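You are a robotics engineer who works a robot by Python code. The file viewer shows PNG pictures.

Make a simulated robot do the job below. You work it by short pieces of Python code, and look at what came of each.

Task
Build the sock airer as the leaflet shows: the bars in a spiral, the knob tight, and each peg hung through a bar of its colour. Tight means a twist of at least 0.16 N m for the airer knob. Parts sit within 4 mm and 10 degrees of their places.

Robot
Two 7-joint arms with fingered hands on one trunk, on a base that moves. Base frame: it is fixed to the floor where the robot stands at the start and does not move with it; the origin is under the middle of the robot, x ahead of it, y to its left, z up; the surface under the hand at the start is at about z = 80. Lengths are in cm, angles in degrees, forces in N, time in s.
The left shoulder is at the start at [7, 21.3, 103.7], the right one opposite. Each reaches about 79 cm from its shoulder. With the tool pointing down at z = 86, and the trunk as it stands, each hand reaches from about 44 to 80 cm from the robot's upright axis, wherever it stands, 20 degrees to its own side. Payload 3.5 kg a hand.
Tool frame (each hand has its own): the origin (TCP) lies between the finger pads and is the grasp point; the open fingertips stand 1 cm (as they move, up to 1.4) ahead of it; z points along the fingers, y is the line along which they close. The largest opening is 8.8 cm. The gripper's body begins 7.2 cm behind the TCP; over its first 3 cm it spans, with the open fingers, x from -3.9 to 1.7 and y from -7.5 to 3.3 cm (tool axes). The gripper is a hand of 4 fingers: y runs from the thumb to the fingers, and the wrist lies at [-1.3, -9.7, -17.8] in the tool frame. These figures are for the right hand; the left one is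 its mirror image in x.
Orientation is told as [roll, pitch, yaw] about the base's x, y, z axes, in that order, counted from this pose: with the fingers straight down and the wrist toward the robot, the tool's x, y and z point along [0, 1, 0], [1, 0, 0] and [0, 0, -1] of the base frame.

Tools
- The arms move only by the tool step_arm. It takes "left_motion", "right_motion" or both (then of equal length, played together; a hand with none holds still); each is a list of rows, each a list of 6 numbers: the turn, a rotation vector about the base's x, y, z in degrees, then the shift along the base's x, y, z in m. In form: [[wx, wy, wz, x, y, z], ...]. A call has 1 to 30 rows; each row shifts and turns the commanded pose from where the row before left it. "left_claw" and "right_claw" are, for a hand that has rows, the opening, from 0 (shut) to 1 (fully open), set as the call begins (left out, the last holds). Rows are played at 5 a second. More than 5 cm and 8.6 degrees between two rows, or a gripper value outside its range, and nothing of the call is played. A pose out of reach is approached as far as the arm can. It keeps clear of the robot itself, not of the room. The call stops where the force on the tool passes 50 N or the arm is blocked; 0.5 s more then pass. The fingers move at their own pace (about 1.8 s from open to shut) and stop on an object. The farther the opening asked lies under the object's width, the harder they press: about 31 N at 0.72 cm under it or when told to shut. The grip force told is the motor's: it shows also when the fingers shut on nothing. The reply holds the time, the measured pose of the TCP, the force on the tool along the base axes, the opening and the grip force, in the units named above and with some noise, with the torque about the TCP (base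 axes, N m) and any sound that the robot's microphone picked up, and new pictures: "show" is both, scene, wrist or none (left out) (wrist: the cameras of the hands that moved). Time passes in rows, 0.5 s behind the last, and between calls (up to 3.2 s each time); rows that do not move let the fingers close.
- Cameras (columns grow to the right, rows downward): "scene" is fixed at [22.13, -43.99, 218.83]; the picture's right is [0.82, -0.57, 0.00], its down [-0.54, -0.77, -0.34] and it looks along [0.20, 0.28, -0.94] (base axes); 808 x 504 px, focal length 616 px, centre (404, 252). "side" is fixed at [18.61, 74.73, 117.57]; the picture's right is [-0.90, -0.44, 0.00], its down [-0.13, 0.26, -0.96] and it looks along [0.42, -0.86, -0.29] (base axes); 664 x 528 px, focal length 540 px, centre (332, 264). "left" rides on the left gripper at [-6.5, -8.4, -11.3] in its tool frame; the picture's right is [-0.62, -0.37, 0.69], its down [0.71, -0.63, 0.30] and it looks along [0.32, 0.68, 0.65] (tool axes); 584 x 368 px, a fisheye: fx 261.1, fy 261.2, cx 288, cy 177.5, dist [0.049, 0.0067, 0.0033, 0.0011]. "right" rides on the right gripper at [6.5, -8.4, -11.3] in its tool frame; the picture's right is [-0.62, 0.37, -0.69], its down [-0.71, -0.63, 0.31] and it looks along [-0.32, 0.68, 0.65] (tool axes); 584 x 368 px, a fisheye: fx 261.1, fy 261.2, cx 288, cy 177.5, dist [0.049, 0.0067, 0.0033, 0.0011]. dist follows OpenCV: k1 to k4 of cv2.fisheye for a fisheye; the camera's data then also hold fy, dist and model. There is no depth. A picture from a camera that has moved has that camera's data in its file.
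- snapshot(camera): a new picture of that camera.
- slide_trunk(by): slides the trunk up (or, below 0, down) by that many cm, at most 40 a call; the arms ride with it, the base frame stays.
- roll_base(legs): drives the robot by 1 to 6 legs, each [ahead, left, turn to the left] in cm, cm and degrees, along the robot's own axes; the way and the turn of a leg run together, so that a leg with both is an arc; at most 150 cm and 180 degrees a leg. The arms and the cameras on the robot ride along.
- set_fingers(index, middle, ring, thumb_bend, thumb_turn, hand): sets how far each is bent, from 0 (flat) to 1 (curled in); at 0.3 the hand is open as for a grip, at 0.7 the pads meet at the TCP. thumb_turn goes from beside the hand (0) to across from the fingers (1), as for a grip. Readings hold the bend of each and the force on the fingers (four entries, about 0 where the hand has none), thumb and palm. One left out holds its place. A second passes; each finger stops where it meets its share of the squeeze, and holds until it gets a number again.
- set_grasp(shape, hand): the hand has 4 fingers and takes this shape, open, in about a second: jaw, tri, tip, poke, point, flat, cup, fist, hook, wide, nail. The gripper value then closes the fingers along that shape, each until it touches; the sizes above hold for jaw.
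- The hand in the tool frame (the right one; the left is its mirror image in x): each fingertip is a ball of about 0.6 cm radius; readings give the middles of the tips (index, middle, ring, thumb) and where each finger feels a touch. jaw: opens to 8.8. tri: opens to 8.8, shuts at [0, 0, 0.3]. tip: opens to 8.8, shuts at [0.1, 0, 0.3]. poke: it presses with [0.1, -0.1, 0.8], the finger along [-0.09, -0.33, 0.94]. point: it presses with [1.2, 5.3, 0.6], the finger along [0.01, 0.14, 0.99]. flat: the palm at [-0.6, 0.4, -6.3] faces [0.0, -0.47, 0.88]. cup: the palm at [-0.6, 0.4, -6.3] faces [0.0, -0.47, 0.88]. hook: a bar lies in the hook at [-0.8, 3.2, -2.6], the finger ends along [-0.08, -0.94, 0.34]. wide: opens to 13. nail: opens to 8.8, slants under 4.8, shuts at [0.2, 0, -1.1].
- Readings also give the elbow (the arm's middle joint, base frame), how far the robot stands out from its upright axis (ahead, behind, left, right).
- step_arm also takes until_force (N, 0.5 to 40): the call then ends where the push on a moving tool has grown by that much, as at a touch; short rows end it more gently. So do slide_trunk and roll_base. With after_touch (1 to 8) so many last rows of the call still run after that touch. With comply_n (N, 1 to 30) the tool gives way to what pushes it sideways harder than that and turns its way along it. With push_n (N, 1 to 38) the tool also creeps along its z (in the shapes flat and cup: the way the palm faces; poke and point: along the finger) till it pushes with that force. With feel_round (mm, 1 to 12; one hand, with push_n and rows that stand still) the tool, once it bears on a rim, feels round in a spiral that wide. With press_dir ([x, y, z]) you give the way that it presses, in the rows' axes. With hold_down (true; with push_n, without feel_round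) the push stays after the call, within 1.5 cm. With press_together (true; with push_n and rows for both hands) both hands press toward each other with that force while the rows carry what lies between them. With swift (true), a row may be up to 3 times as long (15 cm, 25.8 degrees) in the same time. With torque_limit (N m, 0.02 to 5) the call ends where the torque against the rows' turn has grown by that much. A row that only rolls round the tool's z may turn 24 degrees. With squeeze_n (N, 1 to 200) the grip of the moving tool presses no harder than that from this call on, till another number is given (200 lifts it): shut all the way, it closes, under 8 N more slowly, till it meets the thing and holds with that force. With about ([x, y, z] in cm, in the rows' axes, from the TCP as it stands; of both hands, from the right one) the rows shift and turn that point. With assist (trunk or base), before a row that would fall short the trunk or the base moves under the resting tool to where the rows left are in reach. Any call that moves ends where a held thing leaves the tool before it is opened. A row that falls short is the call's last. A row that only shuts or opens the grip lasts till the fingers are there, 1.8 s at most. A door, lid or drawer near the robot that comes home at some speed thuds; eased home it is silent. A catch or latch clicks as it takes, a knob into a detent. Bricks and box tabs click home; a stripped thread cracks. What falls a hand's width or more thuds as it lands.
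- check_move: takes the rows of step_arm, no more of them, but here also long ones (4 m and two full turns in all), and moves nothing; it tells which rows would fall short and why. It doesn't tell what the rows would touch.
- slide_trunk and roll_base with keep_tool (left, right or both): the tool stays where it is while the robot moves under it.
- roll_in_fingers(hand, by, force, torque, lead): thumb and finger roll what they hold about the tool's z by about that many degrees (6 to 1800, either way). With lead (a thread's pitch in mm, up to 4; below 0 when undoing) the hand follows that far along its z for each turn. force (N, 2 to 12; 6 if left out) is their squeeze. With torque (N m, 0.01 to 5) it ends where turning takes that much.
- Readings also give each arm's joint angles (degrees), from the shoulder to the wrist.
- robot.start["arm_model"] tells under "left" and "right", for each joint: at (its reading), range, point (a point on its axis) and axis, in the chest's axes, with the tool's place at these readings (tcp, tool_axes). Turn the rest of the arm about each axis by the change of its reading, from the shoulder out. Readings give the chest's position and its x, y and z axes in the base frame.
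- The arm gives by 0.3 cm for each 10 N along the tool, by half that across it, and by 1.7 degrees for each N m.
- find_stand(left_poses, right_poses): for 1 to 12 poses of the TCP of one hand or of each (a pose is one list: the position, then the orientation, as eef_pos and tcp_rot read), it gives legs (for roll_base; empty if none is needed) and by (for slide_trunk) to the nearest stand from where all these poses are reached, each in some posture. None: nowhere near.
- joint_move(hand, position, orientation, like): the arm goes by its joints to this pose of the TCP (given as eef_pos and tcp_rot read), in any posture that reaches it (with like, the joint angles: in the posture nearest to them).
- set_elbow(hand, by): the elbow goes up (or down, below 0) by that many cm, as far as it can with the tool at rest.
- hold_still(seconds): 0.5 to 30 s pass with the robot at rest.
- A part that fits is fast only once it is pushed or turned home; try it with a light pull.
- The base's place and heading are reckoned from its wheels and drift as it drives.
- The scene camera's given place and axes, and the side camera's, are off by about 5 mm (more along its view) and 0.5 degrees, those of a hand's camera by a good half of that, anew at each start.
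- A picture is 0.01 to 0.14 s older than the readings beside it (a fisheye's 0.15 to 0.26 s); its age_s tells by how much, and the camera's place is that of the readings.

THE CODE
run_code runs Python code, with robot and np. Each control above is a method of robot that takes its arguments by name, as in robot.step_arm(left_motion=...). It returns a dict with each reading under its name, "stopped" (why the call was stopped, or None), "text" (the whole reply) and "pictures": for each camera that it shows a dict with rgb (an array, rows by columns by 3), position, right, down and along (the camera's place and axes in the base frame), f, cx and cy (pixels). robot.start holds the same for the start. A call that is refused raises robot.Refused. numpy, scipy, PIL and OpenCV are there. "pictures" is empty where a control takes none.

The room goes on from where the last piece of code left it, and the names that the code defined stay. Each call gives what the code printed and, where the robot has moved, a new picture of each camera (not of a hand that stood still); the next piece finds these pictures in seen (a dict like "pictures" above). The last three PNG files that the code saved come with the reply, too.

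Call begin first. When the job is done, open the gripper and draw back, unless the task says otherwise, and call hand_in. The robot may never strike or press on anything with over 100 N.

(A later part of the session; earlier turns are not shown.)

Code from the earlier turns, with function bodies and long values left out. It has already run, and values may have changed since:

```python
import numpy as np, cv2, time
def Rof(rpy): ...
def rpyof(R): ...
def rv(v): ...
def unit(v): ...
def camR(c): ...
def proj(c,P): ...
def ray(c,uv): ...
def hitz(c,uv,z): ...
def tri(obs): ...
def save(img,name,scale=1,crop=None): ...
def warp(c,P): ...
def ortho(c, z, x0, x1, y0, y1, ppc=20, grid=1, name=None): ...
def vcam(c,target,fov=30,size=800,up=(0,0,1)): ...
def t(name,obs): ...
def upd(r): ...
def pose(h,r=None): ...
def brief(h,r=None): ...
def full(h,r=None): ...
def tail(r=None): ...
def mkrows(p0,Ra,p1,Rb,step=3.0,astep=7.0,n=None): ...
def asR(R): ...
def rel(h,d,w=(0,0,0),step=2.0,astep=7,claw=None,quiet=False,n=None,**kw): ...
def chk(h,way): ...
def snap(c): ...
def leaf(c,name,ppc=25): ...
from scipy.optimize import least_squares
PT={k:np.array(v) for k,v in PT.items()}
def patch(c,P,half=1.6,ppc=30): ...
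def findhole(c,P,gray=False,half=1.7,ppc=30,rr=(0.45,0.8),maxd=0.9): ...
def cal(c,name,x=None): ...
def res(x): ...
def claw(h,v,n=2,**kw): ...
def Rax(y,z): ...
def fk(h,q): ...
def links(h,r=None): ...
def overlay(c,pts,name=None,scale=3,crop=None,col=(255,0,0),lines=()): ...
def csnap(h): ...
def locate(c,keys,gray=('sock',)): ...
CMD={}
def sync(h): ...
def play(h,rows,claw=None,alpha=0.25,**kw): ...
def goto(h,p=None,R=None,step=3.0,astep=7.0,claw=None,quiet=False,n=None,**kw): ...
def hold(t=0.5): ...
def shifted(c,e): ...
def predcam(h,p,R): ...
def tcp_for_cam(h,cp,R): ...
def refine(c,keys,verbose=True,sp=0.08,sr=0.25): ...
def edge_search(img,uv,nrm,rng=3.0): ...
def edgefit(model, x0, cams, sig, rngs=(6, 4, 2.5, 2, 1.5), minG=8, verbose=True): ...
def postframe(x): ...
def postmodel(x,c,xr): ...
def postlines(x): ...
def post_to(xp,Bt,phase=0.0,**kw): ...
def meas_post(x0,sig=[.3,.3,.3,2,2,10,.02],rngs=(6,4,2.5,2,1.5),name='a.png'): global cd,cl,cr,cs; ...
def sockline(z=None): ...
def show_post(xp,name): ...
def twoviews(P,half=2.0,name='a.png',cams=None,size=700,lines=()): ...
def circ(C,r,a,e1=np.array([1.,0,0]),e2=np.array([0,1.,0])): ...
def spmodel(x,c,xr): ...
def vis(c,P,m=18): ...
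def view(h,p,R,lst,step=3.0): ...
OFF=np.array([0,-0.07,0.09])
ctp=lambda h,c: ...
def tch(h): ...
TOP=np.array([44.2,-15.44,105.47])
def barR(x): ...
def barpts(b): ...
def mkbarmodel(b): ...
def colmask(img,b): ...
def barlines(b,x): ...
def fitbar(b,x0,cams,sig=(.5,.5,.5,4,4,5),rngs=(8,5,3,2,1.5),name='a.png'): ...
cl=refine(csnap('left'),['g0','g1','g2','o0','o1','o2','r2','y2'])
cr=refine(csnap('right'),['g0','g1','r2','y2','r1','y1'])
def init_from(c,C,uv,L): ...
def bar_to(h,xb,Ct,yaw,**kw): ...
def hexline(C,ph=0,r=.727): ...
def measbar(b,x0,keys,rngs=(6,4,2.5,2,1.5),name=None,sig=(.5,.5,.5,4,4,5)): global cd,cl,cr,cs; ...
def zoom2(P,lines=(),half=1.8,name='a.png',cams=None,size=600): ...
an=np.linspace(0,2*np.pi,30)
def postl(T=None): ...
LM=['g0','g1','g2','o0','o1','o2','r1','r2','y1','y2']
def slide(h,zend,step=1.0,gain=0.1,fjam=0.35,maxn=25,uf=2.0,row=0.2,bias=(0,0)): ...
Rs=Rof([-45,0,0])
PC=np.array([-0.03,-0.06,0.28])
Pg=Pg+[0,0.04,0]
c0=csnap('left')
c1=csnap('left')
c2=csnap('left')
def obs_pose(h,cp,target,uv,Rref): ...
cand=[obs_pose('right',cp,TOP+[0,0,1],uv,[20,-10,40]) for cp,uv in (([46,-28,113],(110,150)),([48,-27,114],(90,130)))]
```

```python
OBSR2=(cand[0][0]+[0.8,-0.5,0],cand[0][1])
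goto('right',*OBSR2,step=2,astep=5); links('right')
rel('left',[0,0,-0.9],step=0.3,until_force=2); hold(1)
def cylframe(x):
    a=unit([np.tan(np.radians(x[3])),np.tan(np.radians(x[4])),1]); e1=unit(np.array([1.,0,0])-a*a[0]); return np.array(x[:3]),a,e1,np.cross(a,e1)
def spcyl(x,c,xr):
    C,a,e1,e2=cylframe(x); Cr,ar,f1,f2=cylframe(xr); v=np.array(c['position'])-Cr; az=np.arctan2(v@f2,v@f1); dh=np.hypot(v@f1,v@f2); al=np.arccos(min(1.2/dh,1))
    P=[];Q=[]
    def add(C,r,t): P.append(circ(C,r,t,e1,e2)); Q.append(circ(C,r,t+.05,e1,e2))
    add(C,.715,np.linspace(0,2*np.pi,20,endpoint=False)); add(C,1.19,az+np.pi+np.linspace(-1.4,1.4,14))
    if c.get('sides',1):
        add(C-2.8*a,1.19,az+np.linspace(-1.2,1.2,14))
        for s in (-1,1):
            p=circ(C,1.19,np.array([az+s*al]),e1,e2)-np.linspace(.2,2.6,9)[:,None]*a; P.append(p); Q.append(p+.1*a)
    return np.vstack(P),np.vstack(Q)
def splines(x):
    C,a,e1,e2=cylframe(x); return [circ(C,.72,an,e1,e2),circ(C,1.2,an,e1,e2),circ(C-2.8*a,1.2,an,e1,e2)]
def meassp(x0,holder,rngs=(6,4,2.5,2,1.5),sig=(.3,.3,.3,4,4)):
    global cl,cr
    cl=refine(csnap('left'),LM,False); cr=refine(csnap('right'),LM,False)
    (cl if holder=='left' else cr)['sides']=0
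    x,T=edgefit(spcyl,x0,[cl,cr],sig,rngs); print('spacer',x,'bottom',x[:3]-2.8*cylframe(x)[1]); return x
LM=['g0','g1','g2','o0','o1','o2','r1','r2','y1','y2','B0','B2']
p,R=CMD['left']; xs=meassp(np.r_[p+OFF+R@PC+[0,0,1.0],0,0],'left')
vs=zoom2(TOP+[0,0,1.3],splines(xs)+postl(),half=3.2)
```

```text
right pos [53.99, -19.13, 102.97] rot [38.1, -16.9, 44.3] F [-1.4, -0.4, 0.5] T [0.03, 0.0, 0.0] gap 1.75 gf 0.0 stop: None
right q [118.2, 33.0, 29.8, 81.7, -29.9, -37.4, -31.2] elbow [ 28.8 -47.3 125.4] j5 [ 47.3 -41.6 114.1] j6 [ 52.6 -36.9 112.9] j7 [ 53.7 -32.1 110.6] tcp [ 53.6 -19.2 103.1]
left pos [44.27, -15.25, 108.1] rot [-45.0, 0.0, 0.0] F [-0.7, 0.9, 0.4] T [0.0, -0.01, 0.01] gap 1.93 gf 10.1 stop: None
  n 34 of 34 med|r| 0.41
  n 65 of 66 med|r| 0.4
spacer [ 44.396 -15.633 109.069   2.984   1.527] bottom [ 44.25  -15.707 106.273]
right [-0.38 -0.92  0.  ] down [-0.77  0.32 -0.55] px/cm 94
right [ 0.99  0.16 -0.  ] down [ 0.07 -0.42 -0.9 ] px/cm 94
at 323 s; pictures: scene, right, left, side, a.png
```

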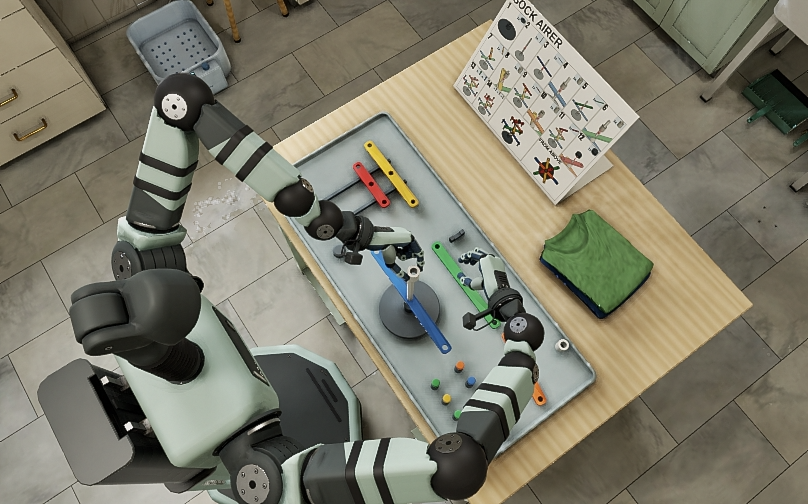

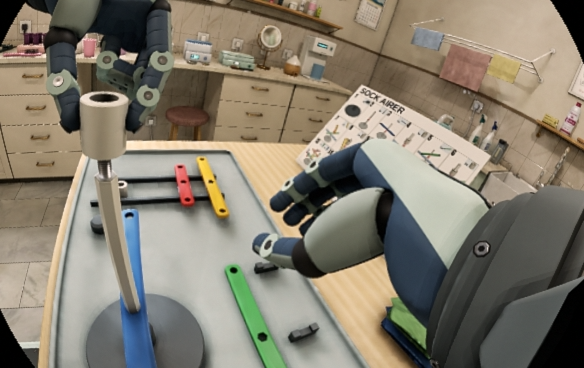

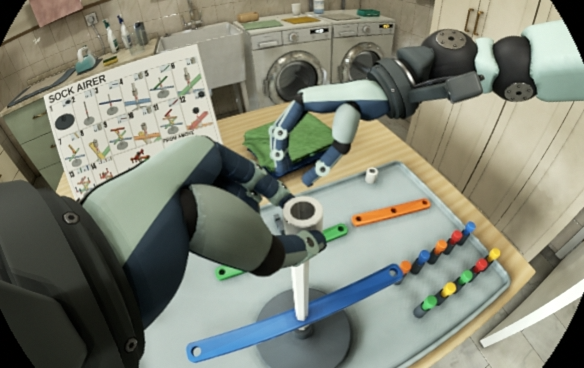

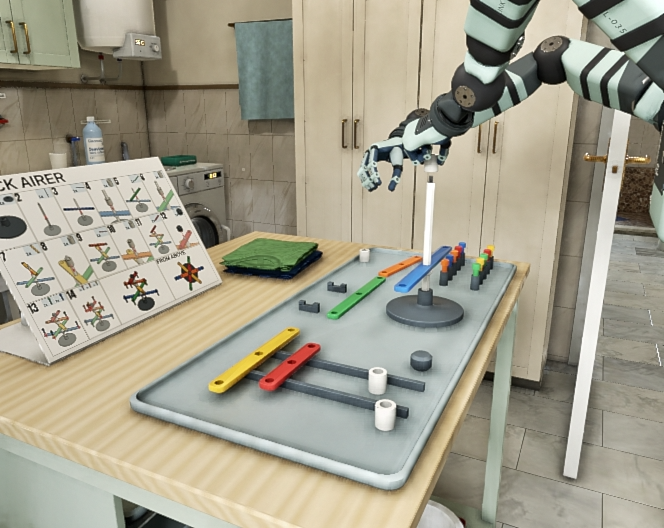

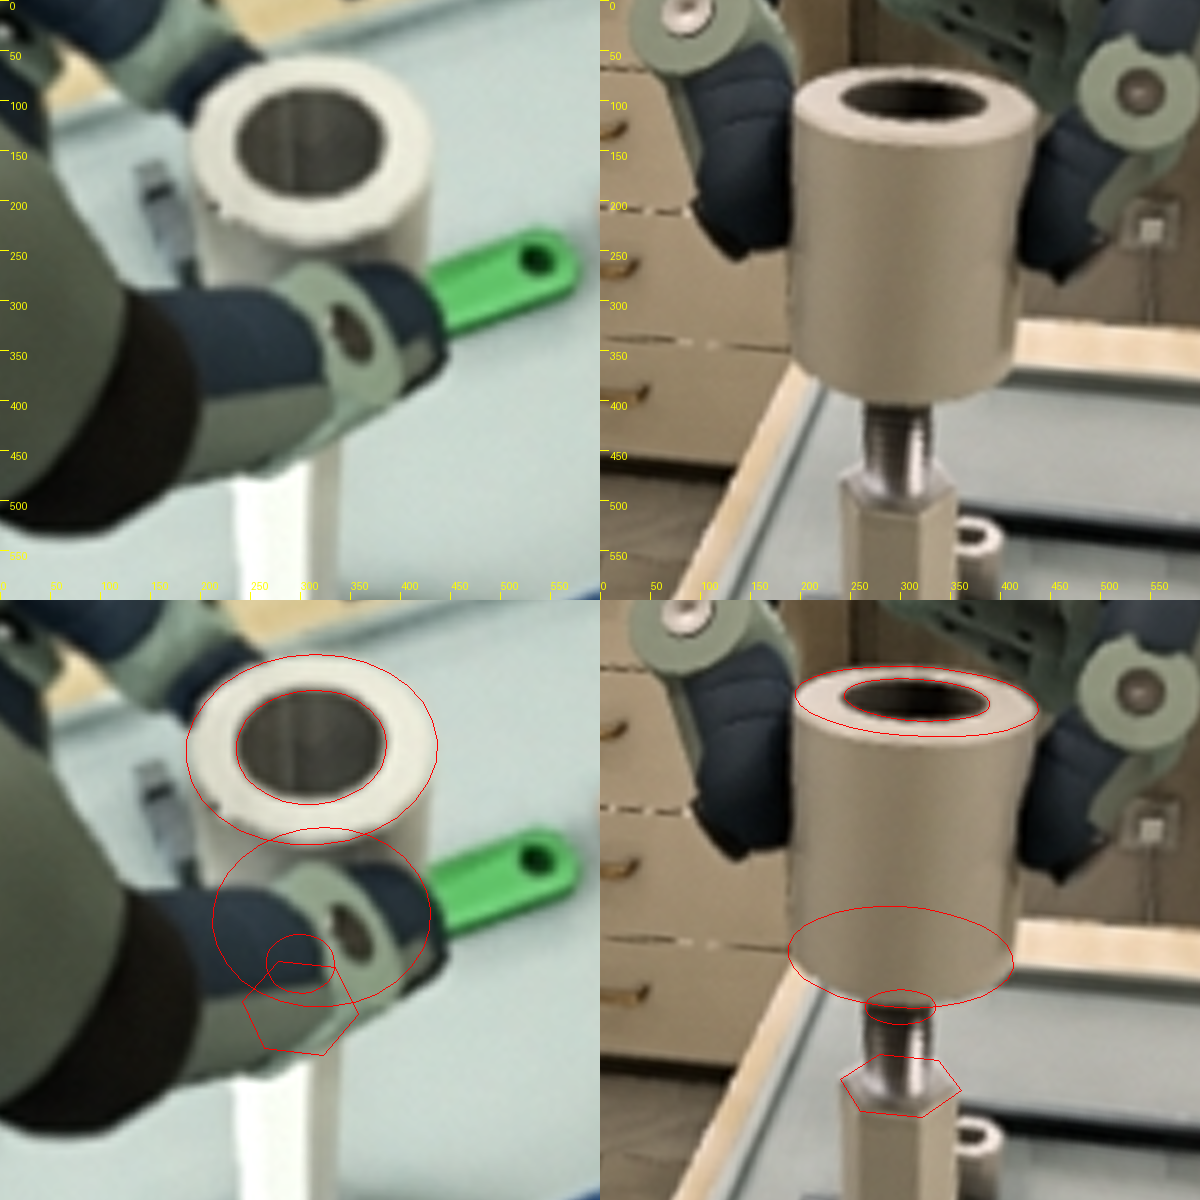

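```python
def turn_about(h,P,w,d=(0,0,0),**kw):
    p,R=CMD[h]; dR=rv(w); return goto(h,np.array(P)+dR@(p-np.array(P))+np.array(d),dR@R,**kw)
turn_about('left',xs[:3]-[.15,0,2.8],[0,-3,0],[-0.03,0.3,0],step=.2,astep=1.5)
rel('left',[0,0,-1.4],step=0.2,until_force=1.5); hold(1); tch('left')
xs=meassp(np.r_[TOP[:2],107.65,0,0],'left')
vs=zoom2(TOP+[0,0,0.3],splines(xs)+postl(),half=3.0)
```

```text
left pos [44.15, -14.9, 108.18] rot [-44.9, -3.1, 0.0] F [-1.1, 0.1, 0.4] T [0.01, -0.02, -0.02] gap 1.93 gf 9.8 stop: None
left pos [44.1, -15.09, 106.69] rot [-44.9, -3.1, 0.0] F [0.0, -0.3, 0.5] T [0.02, -0.02, -0.03] gap 1.93 gf 9.9 stop: None
  ff [9.1, 0.1, 0.0, 0.1, 9.2, 0.1] tips [[-0.15, 1.48, 0.31], [0.7, -0.21, -4.94], [2.06, -0.29, -5.47], [-0.07, -1.51, 0.16]] touch [[-0.07, 1.17, 0.33], None, None, [-0.08, -0.96, 0.22]] meanF [0.11, -0.01, -0.06] T [-0.02, -0.06, 0.03]
  n 34 of 34 med|r| 0.55
  n 66 of 66 med|r| 0.35
spacer [ 44.264 -15.238 107.61   -1.072   1.157] bottom [ 44.317 -15.294 104.811]
right [-0.39 -0.92  0.  ] down [-0.73  0.31 -0.61] px/cm 100
right [ 0.99  0.16 -0.  ] down [ 0.08 -0.47 -0.88] px/cm 100
at 326 s; pictures: scene, left, side, a.png
```

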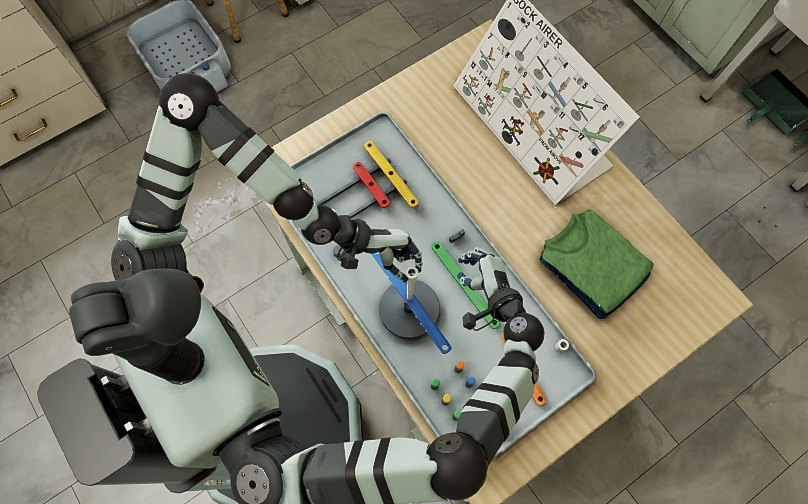

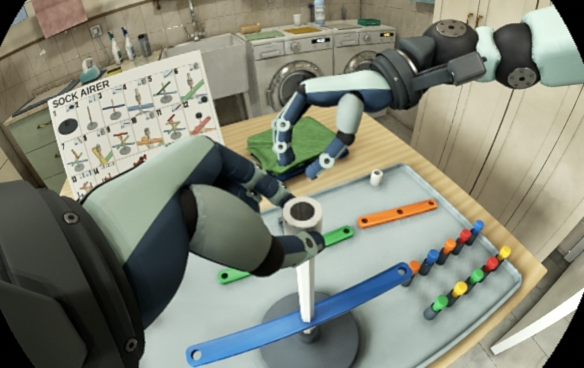

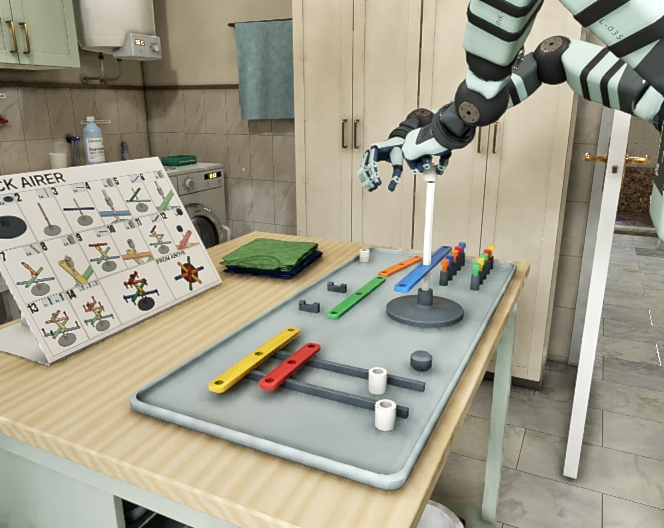

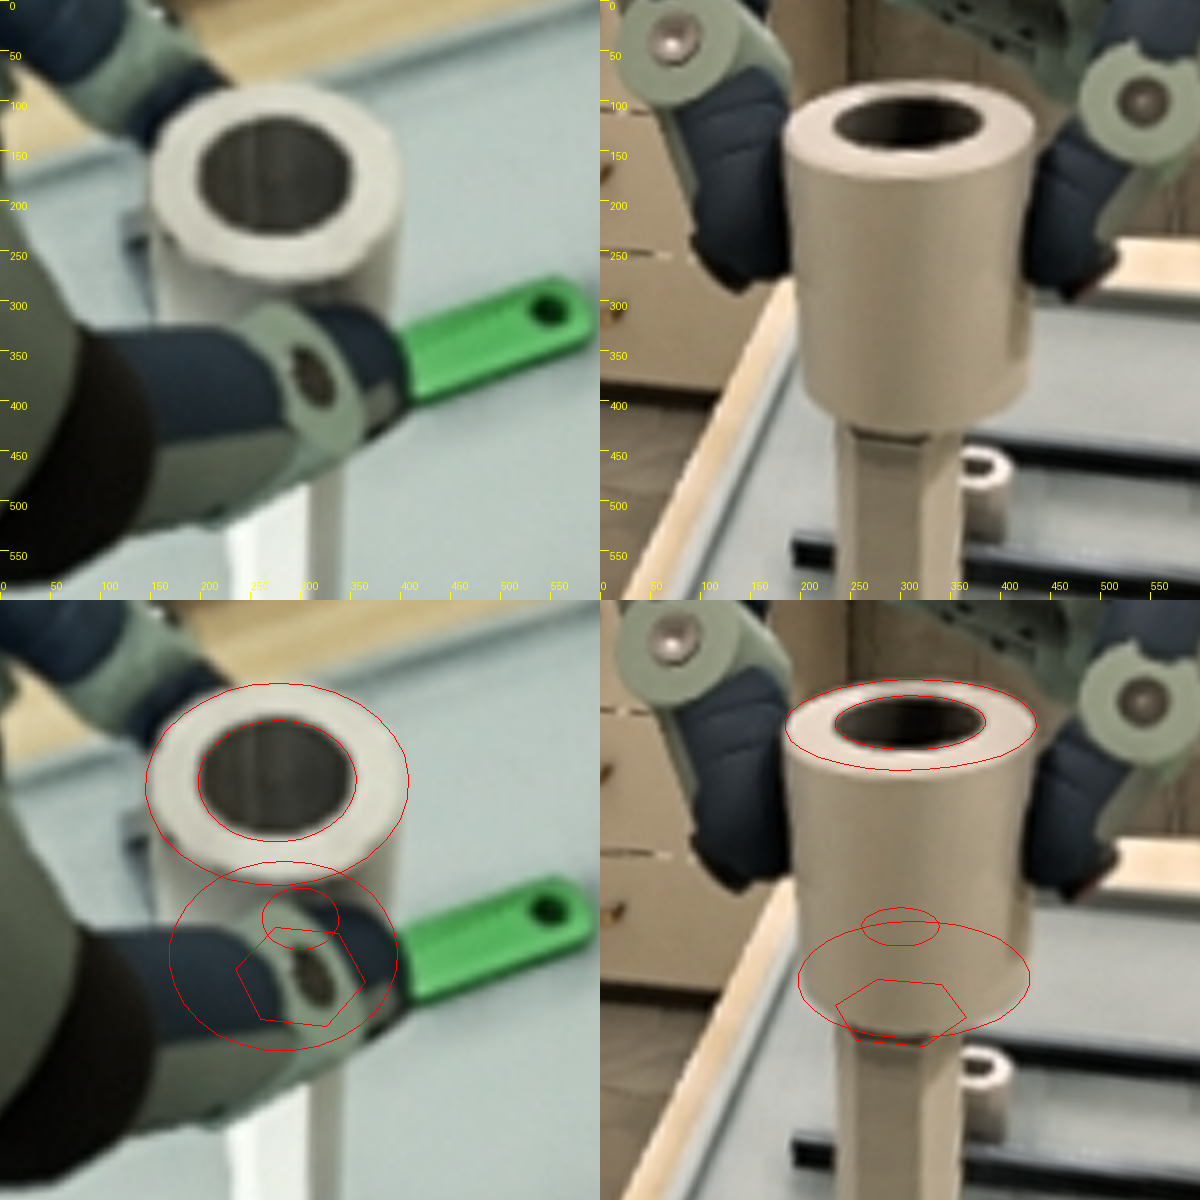

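```python
rel('left',[-0.15,-0.02,-0.2],n=3,until_force=1.5); hold(1); tch('left')
cl=csnap('left'); cr=csnap('right')
vs=zoom2(TOP+[0,0,0.3],half=3.0)
```

```text
left pos [44.25, -15.02, 106.49] rot [-44.9, -3.0, -0.1] F [-0.2, 0.0, -0.4] T [-0.02, 0.01, 0.0] gap 1.93 gf 9.7 stop: None
  ff [9.1, 0.0, 0.0, 0.1, 9.1, 0.1] tips [[-0.15, 1.48, 0.31], [0.7, -0.21, -4.94], [2.06, -0.29, -5.47], [-0.07, -1.51, 0.16]] touch [[-0.1, 1.2, 0.35], None, None, [-0.13, -1.01, 0.2]] meanF [0.23, 0.19, -0.09] T [-0.01, -0.01, 0.0]
right [-0.38 -0.93  0.  ] down [-0.72  0.3  -0.63] px/cm 100
right [ 0.99  0.16 -0.  ] down [ 0.08 -0.47 -0.88] px/cm 100
at 328 s; pictures: scene, side, a.png
```

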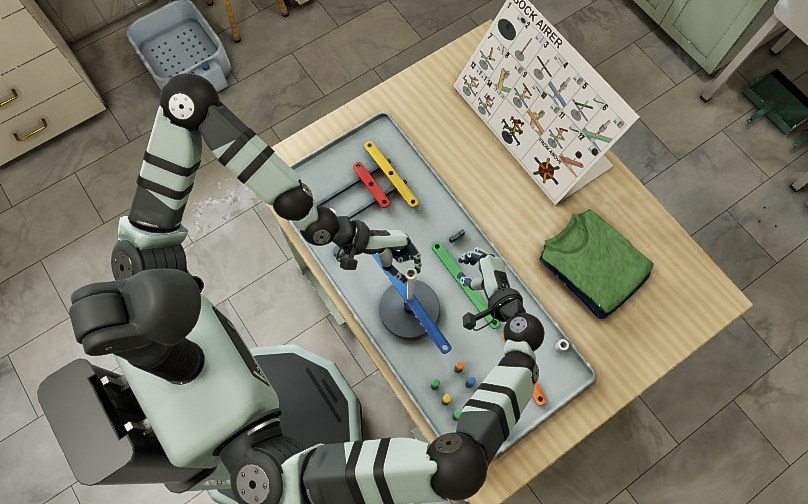

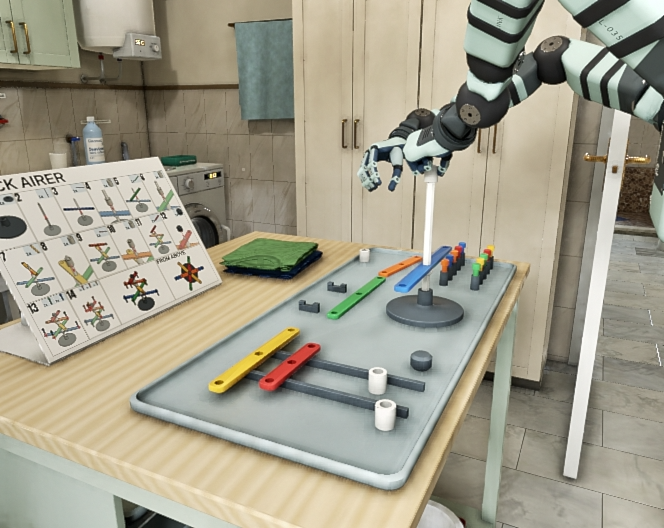

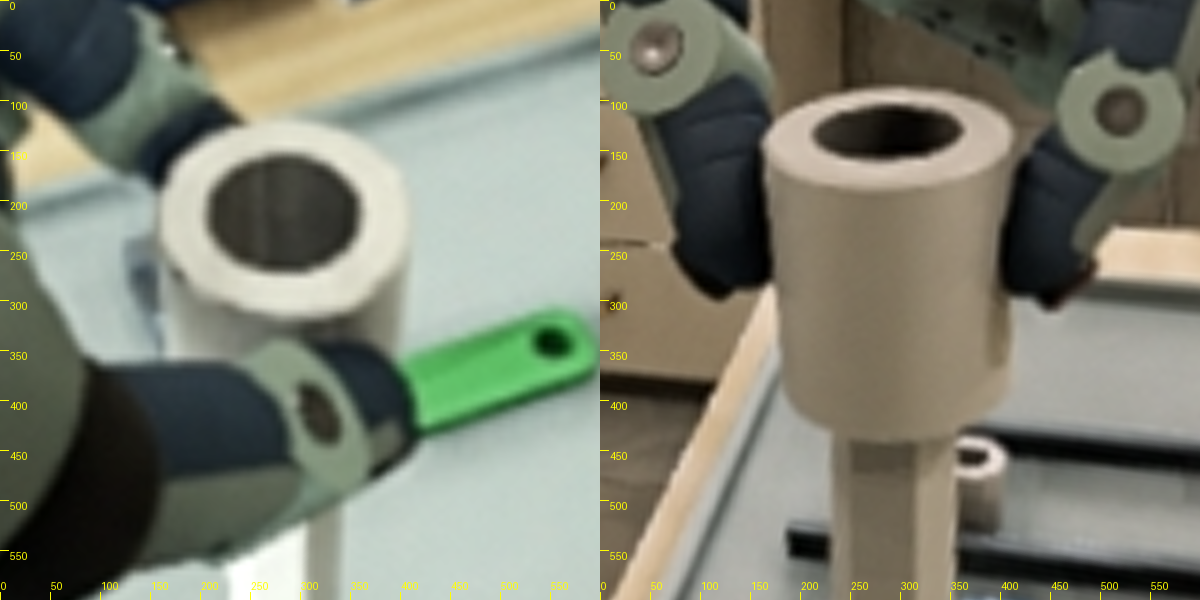

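```python
r=play('left',[[0,0,0,-0.0002,0,-0.001]]+[[0,0,0,0,0,-0.001]]*11,until_force=2,alpha=0); brief('left'); hold(1); tch('left')
cl=csnap('left'); cr=csnap('right')
vs=zoom2(TOP+[0,0,0.0],half=3.0)
```

```text
left pos [44.1, -15.08, 105.25] rot [-44.9, -3.0, -0.1] F [0.6, -0.3, 0.4] T [0.0, -0.02, 0.01] gap 2.05 gf 10.5 stop: None
  ff [9.1, 0.0, 0.0, 0.0, 8.4, 0.1] tips [[-0.14, 1.4, 0.31], [0.7, -0.21, -4.94], [2.06, -0.29, -5.47], [-0.07, -1.5, 0.21]] touch [[-0.04, 1.07, 0.37], None, None, [0.01, -1.11, 0.21]] meanF [0.63, 0.08, 0.06] T [0.01, -0.02, 0.03]
right [-0.38 -0.92  0.  ] down [-0.7   0.29 -0.65] px/cm 100
right [ 0.99  0.16 -0.  ] down [ 0.08 -0.49 -0.87] px/cm 100
at 332 s; pictures: scene, left, side, a.png
```

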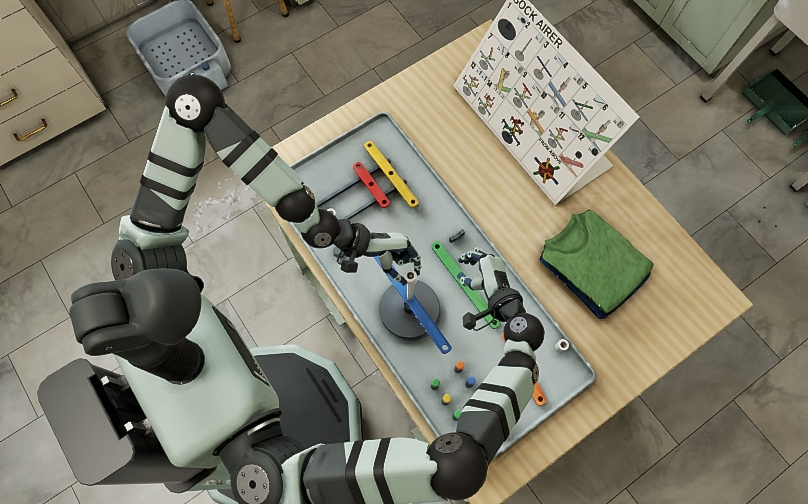

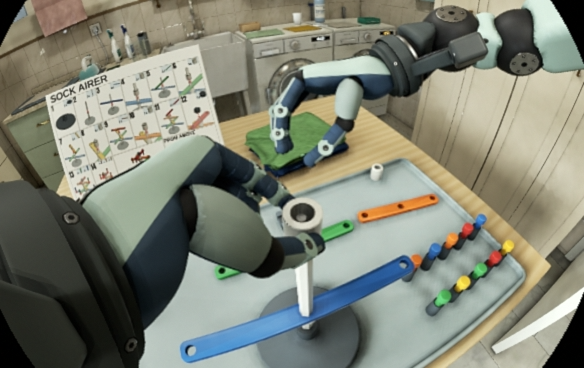

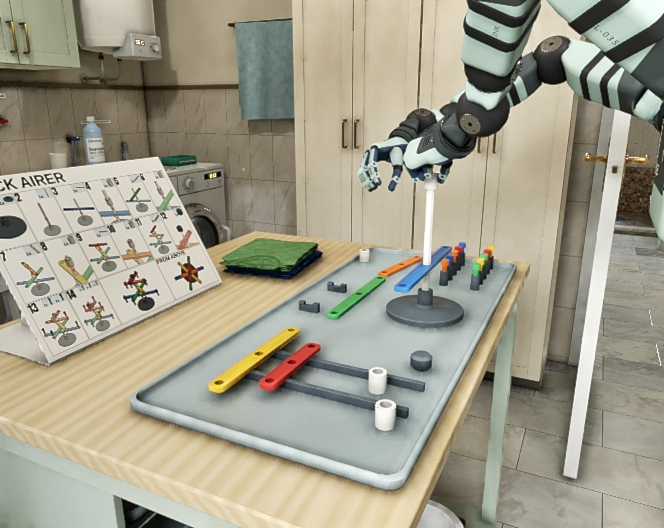

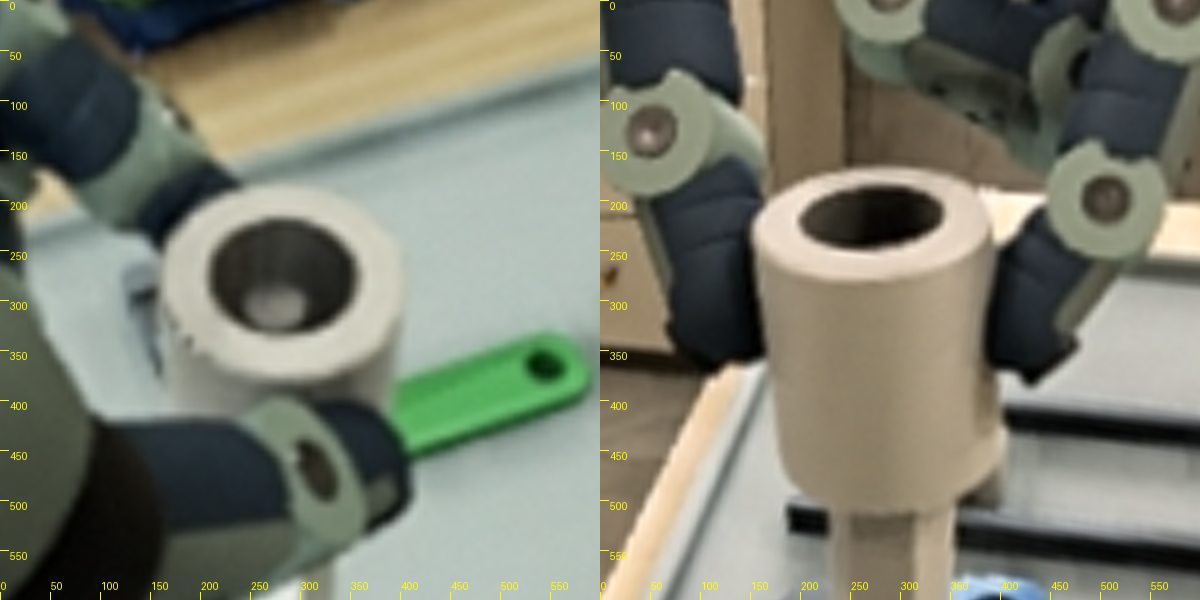

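```python
rel('left',[0.1,0,-0.3],n=3,alpha=0)
ok=slide('left',92.3,step=1.5,fjam=1.8,uf=3.0,row=0.25,gain=0.08); print(ok); links('left'); tch('left')
```

```text
left pos [44.06, -15.06, 105.02] rot [-45.0, -3.0, 0.0] F [0.3, 0.2, 0.1] T [-0.04, -0.03, 0.01] gap 2.04 gf 9.9 stop: None
0 [ 44.07 -15.03 103.46] [44.1, -14.83, 103.51] [ 0.42 -0.17 -0.01]  
1 [ 44.1  -15.03 101.96] [44.03, -15.03, 101.9] [ 0.13 -0.64 -0.07]  
2 [ 44.1  -15.08 100.46] [44.07, -15.1, 100.53] [-0.7   0.13 -0.42]  
3 [ 44.04 -15.08  98.96] [44.01, -15.05, 98.87] [ 1.45 -0.04  0.  ]  
4 [ 44.16 -15.08  97.46] [44.16, -15.09, 97.45] [-1.04 -0.17  0.12]  
5 [ 44.08 -15.08  95.96] [44.01, -15.04, 95.96] [-0.6   0.24  0.2 ]  
6 [ 44.03 -15.08  94.46] [44.09, -14.94, 94.4] [-0.06  0.26  0.63]  
7 [ 44.03 -15.06  92.96] [43.92, -14.89, 92.91] [ 0.7  -0.22  0.16]  
8 [ 44.08 -15.06  92.3 ] [43.92, -14.99, 92.27] [-0.06  0.3   0.02]  
True
left q [110.0, 24.3, 43.5, 123.7, -0.5, 42.0, -6.3] elbow [ 32.   20.6 123.1] j5 [ 33.8   3.9 108.3] j6 [ 33.5  -1.5 103.6] j7 [ 37.   -4.6 100.7] tcp [ 43.8 -15.   92.5]
  ff [8.9, 0.0, 0.1, 0.0, 9.2, 0.0] tips [[0.0, 1.54, 0.33], [0.7, -0.21, -4.94], [2.06, -0.29, -5.47], [0.05, -1.5, 0.15]] touch [[-0.1, 1.23, 0.28], None, None, [0.01, -1.06, 0.31]] meanF [-0.06, 0.3, 0.02] T [-0.04, -0.04, -0.02]
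at 355 s; pictures: scene, left, side
```

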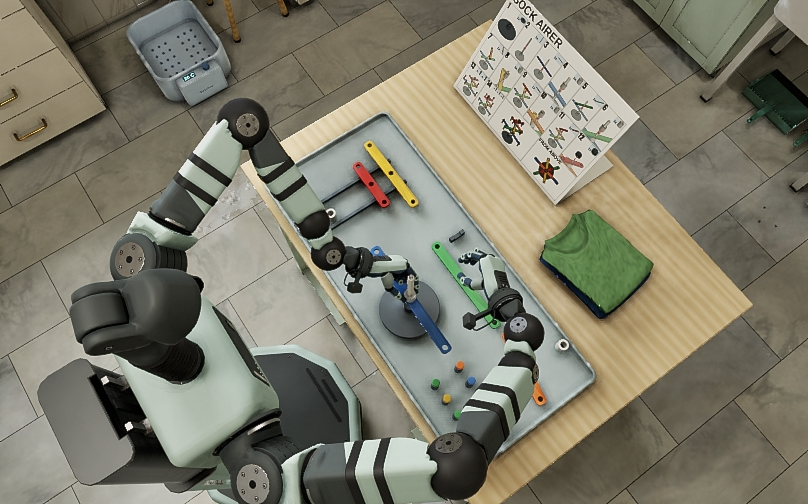

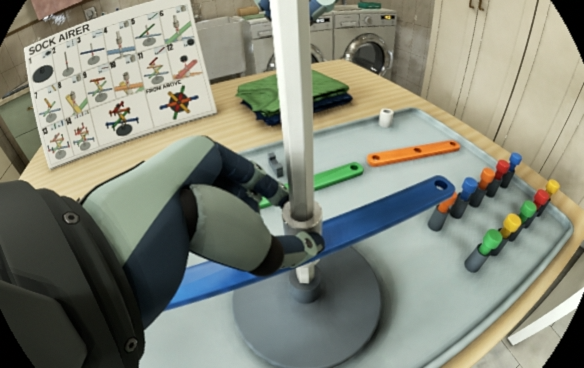

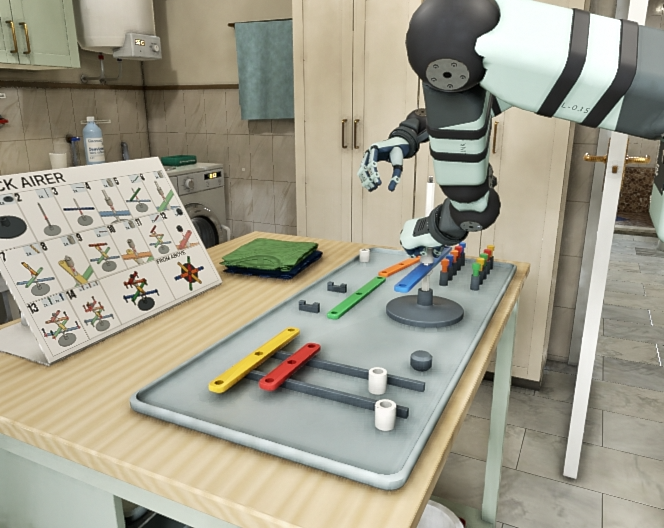

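```python
r=rel('left',[0,0,-0.9],step=0.1,until_force=3.0); tail(); hold(.6); tch('left')
claw('left',0.46,n=3); tail()
rel('left',[0,4,3],step=1.0,until_force=4); goto('left',[48,4,104],[-30,0,-20],step=2); 
goto('right',[58,-24,100],[0,0,0],step=2); upd(robot.set_grasp(shape='tri',hand='right'))
Pg=np.array([58.24,-17.92-3.8,81.45])-OFF
goto('right',Pg+[0,0,7],[0,0,0],claw=0.41,step=2); hold(1); full('right'); links('right')
c=csnap('right'); print(locate(c,['g0','g1','g2']))
goto('right',Pg+[0,0,2],[0,0,0],step=1); hold(1)
c=csnap('right'); print(locate(c,['g0','g1','g2']))
```

```text
left pos [43.95, -14.99, 91.81] rot [-45.0, -3.0, 0.0] F [-1.2, -0.2, 0.8] T [-0.01, 0.0, 0.0] gap 2.02 gf 9.3 stop: stopped in row 8 (left hand): the force on the tool changed by as much as was asked; the commanded pose now lies on the row's line, as far along as the tool got
left joints allow a turn about the tool's z of: [210.0, -230.0] | stopped in row 8 (left hand): the force on the tool changed by as much as was asked; the commanded pose now lies on the row's line, as far along as the tool got
  ff [8.9, 0.1, 0.1, 0.1, 9.9, 0.0] tips [[-0.06, 1.48, 0.3], [0.7, -0.21, -4.94], [2.06, -0.29, -5.47], [0.03, -1.34, 0.18]] touch [[-0.15, 1.17, 0.31], None, None, [0.04, -1.04, 0.2]] meanF [-1.16, -0.03, 0.67] T [0.01, 0.06, -0.02]
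left joints allow a turn about the tool's z of: [210.0, -230.0]
left pos [44.03, -11.07, 94.65] rot [-45.0, -3.1, 0.0] F [-0.8, 0.4, -0.5] T [0.0, 0.0, 0.02] gap 4.02 gf 0.1 stop: None
left pos [48.12, 3.95, 103.92] rot [-30.0, -0.1, -20.1] F [-0.1, -0.3, -0.8] T [-0.02, -0.04, -0.03] gap 4.02 gf 0.1 stop: None
right pos [58.06, -24.2, 99.72] rot [0.2, 0.1, 0.3] F [0.3, 0.5, -0.7] T [-0.02, 0.01, 0.02] gap 1.75 gf 0.1 stop: None
right pos [58.25, -21.61, 88.3] rot [0.2, 0.1, 0.3] F [-0.3, 0.6, -0.7] T [0.01, 0.0, 0.01] gap 3.55 gf 0.1 stop: None
right pos [58.26, -21.59, 88.34] rot [0.2, 0.1, 0.3] F [0.2, 0.6, -0.4] T [0.02, -0.03, -0.04] gap 3.63 gf 0.0 stop: None
   bend [0.54, 0.54, 0.95, 0.53, 1.0] ff [0.0, 0.1, 0.0, 0.1, 0.1, 0.0] tips [[0.67, 2.29, 0.31], [-0.62, 2.38, 0.3], [-2.12, -0.61, -4.58], [0.09, -2.42, 0.23]] q [122.4, -1.7, 19.0, 91.5, 18.8, 6.2, 2.1] elbow [31.53, -30.43, 129.27]
right q [122.4, -1.7, 19.0, 91.5, 18.8, 6.2, 2.1] elbow [ 31.6 -30.3 129.3] j5 [ 44.6 -23.1 112.6] j6 [ 48.4 -23.  106.4] j7 [ 51.7 -23.  102. ] tcp [ 58.1 -21.7  88.7]
(array([-0.08 , -0.024,  0.071]), 2, np.float64(0.03222354075128919))
right pos [58.25, -21.79, 83.23] rot [-0.4, 0.1, -0.1] F [0.9, -0.1, 0.0] T [0.01, 0.02, 0.03] gap 3.63 gf 0.1 stop: None
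(array([ 0.107, -0.149, -0.024]), 2, np.float64(0.07865277759168521))
at 375 s; pictures: scene, right, left, side
```

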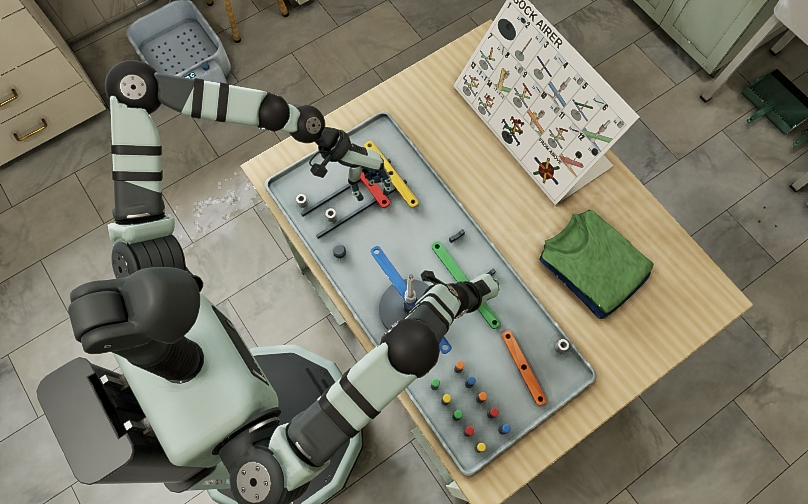

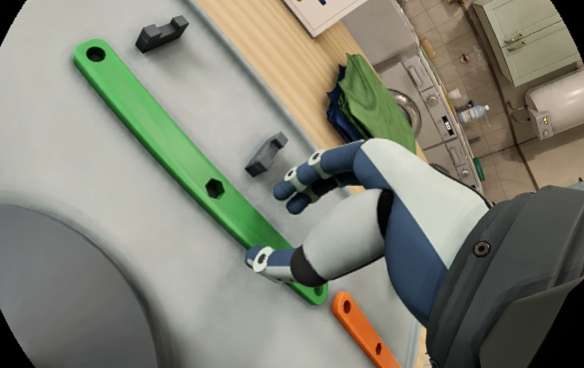

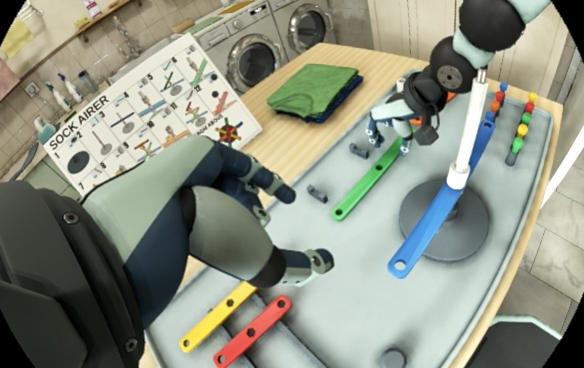

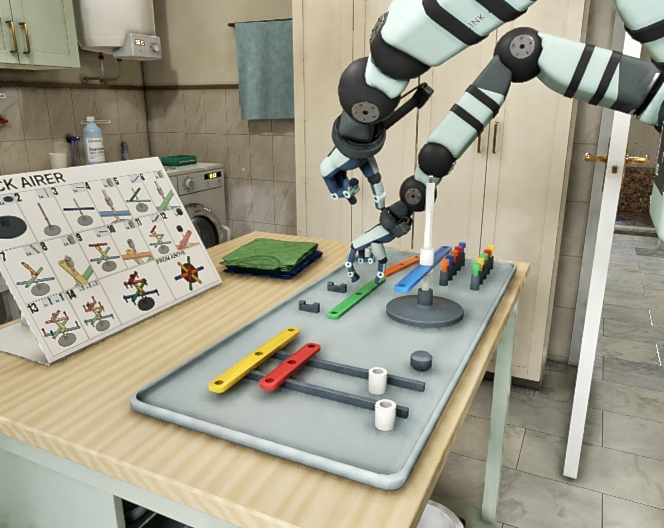

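```python
r=rel('right',[0,0,-2.4],step=0.15,until_force=2.0); hold(1); tch('right'); links('right')
```

```text
right pos [58.37, -21.71, 81.59] rot [-0.4, 0.0, -0.1] F [0.4, -1.4, 0.2] T [0.01, -0.05, -0.02] gap 3.67 gf 0.0 stop: stopped in row 15 (right hand): the force on the tool changed by as much as was asked; the commanded pose now lies on the row's line, as far along as the tool got
  ff [1.2, 0.2, 0.1, 0.0, 0.3, 0.0] tips [[0.72, 2.41, 0.3], [-0.62, 2.38, 0.3], [-2.12, -0.61, -4.58], [0.09, -2.42, 0.23]] touch [[1.12, 2.53, 1.0], None, None, None] meanF [0.25, 0.07, 1.23] T [-0.03, -0.03, 0.0]
right q [111.5, -3.6, 16.9, 85.2, 17.8, 11.1, 2.2] elbow [ 33.6 -29.4 124. ] j5 [ 45.3 -22.8 106.1] j6 [ 48.5 -22.9  99.6] j7 [ 51.8 -23.   95.2] tcp [ 58.2 -21.8  81.9]
at 379 s; pictures: scene, right, side
```

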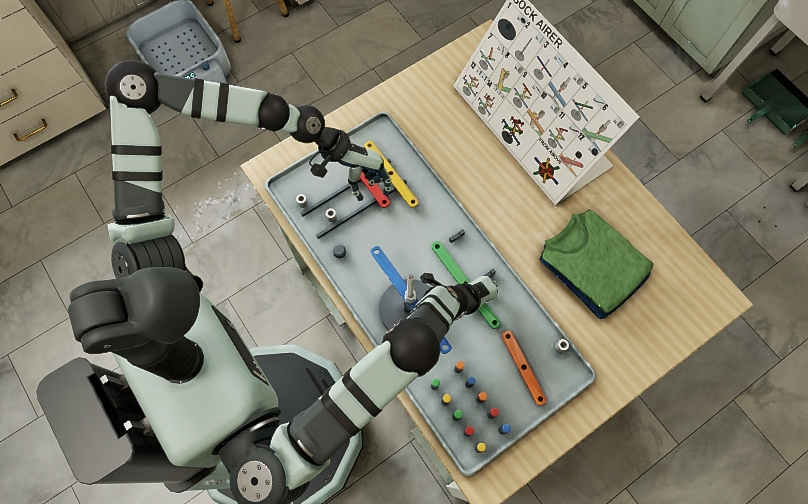

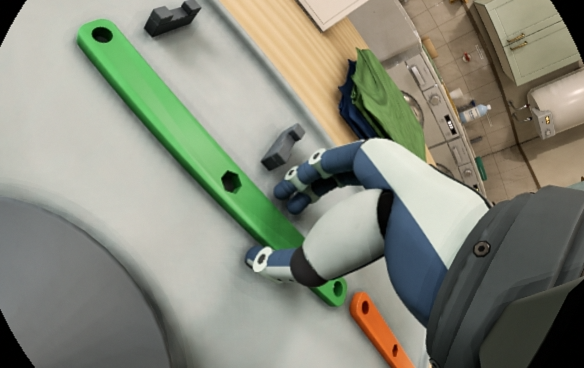

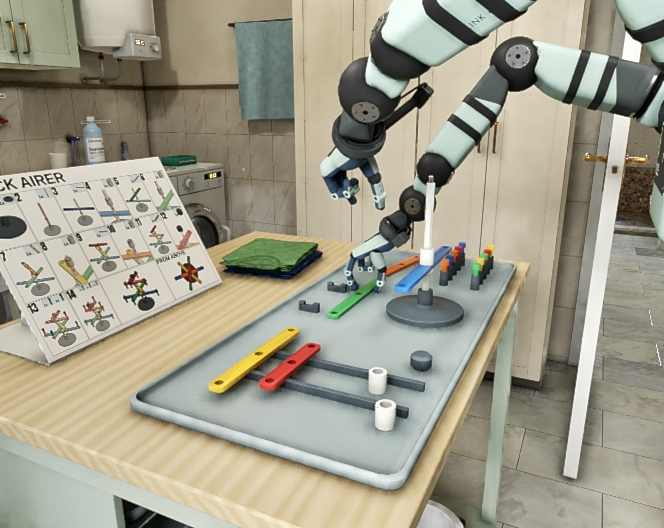

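```python
print(CMD['right'][0])
rel('right',[-0.08,0,-0.08],n=1); hold(.6); tch('right')
claw('right',0.0,n=3,squeeze_n=12); hold(1); brief('right'); tch('right')
cl=csnap('left'); cr=csnap('right')
vs=zoom2(np.array([58.24,-21.7,81.2]),half=3.0)
```

```text
[ 58.37 -21.71  81.59]
right pos [58.24, -21.73, 81.63] rot [-0.3, 0.0, 0.0] F [-0.4, 0.2, 2.7] T [-0.02, -0.07, -0.01] gap 3.53 gf 0.1 stop: None
  ff [0.8, 0.4, 0.0, 0.0, 1.2, 0.1] tips [[0.69, 2.45, 0.29], [-0.62, 2.38, 0.3], [-2.12, -0.61, -4.58], [0.09, -2.42, 0.23]] touch [[0.98, 2.56, 1.1], [-1.11, 2.34, 0.97], None, [0.31, -2.81, 1.04]] meanF [-0.23, -0.33, 2.74] T [0.02, 0.0, 0.0]
right pos [58.19, -21.58, 81.6] rot [-0.3, 0.2, 0.0] F [-0.7, 0.6, 2.9] T [-0.02, 0.04, 0.0] gap 1.91 gf 11.8 stop: None
  ff [5.2, 6.6, 0.0, 0.1, 14.1, 0.0] tips [[0.72, 1.46, 0.36], [-0.81, 1.39, 0.24], [-2.14, -0.56, -5.03], [-0.05, -1.76, 0.21]] touch [[0.76, 1.04, 0.32], [-0.83, 1.05, 0.41], None, [0.1, -1.56, 0.4]] meanF [-0.59, 0.02, 2.26] T [-0.02, 0.04, 0.0]
right [-0.85 -0.53  0.  ] down [-0.39  0.61 -0.69] px/cm 100
right [-0.62 -0.79  0.  ] down [-0.57  0.45 -0.68] px/cm 100
at 383 s; pictures: scene, right, side, a.png
```

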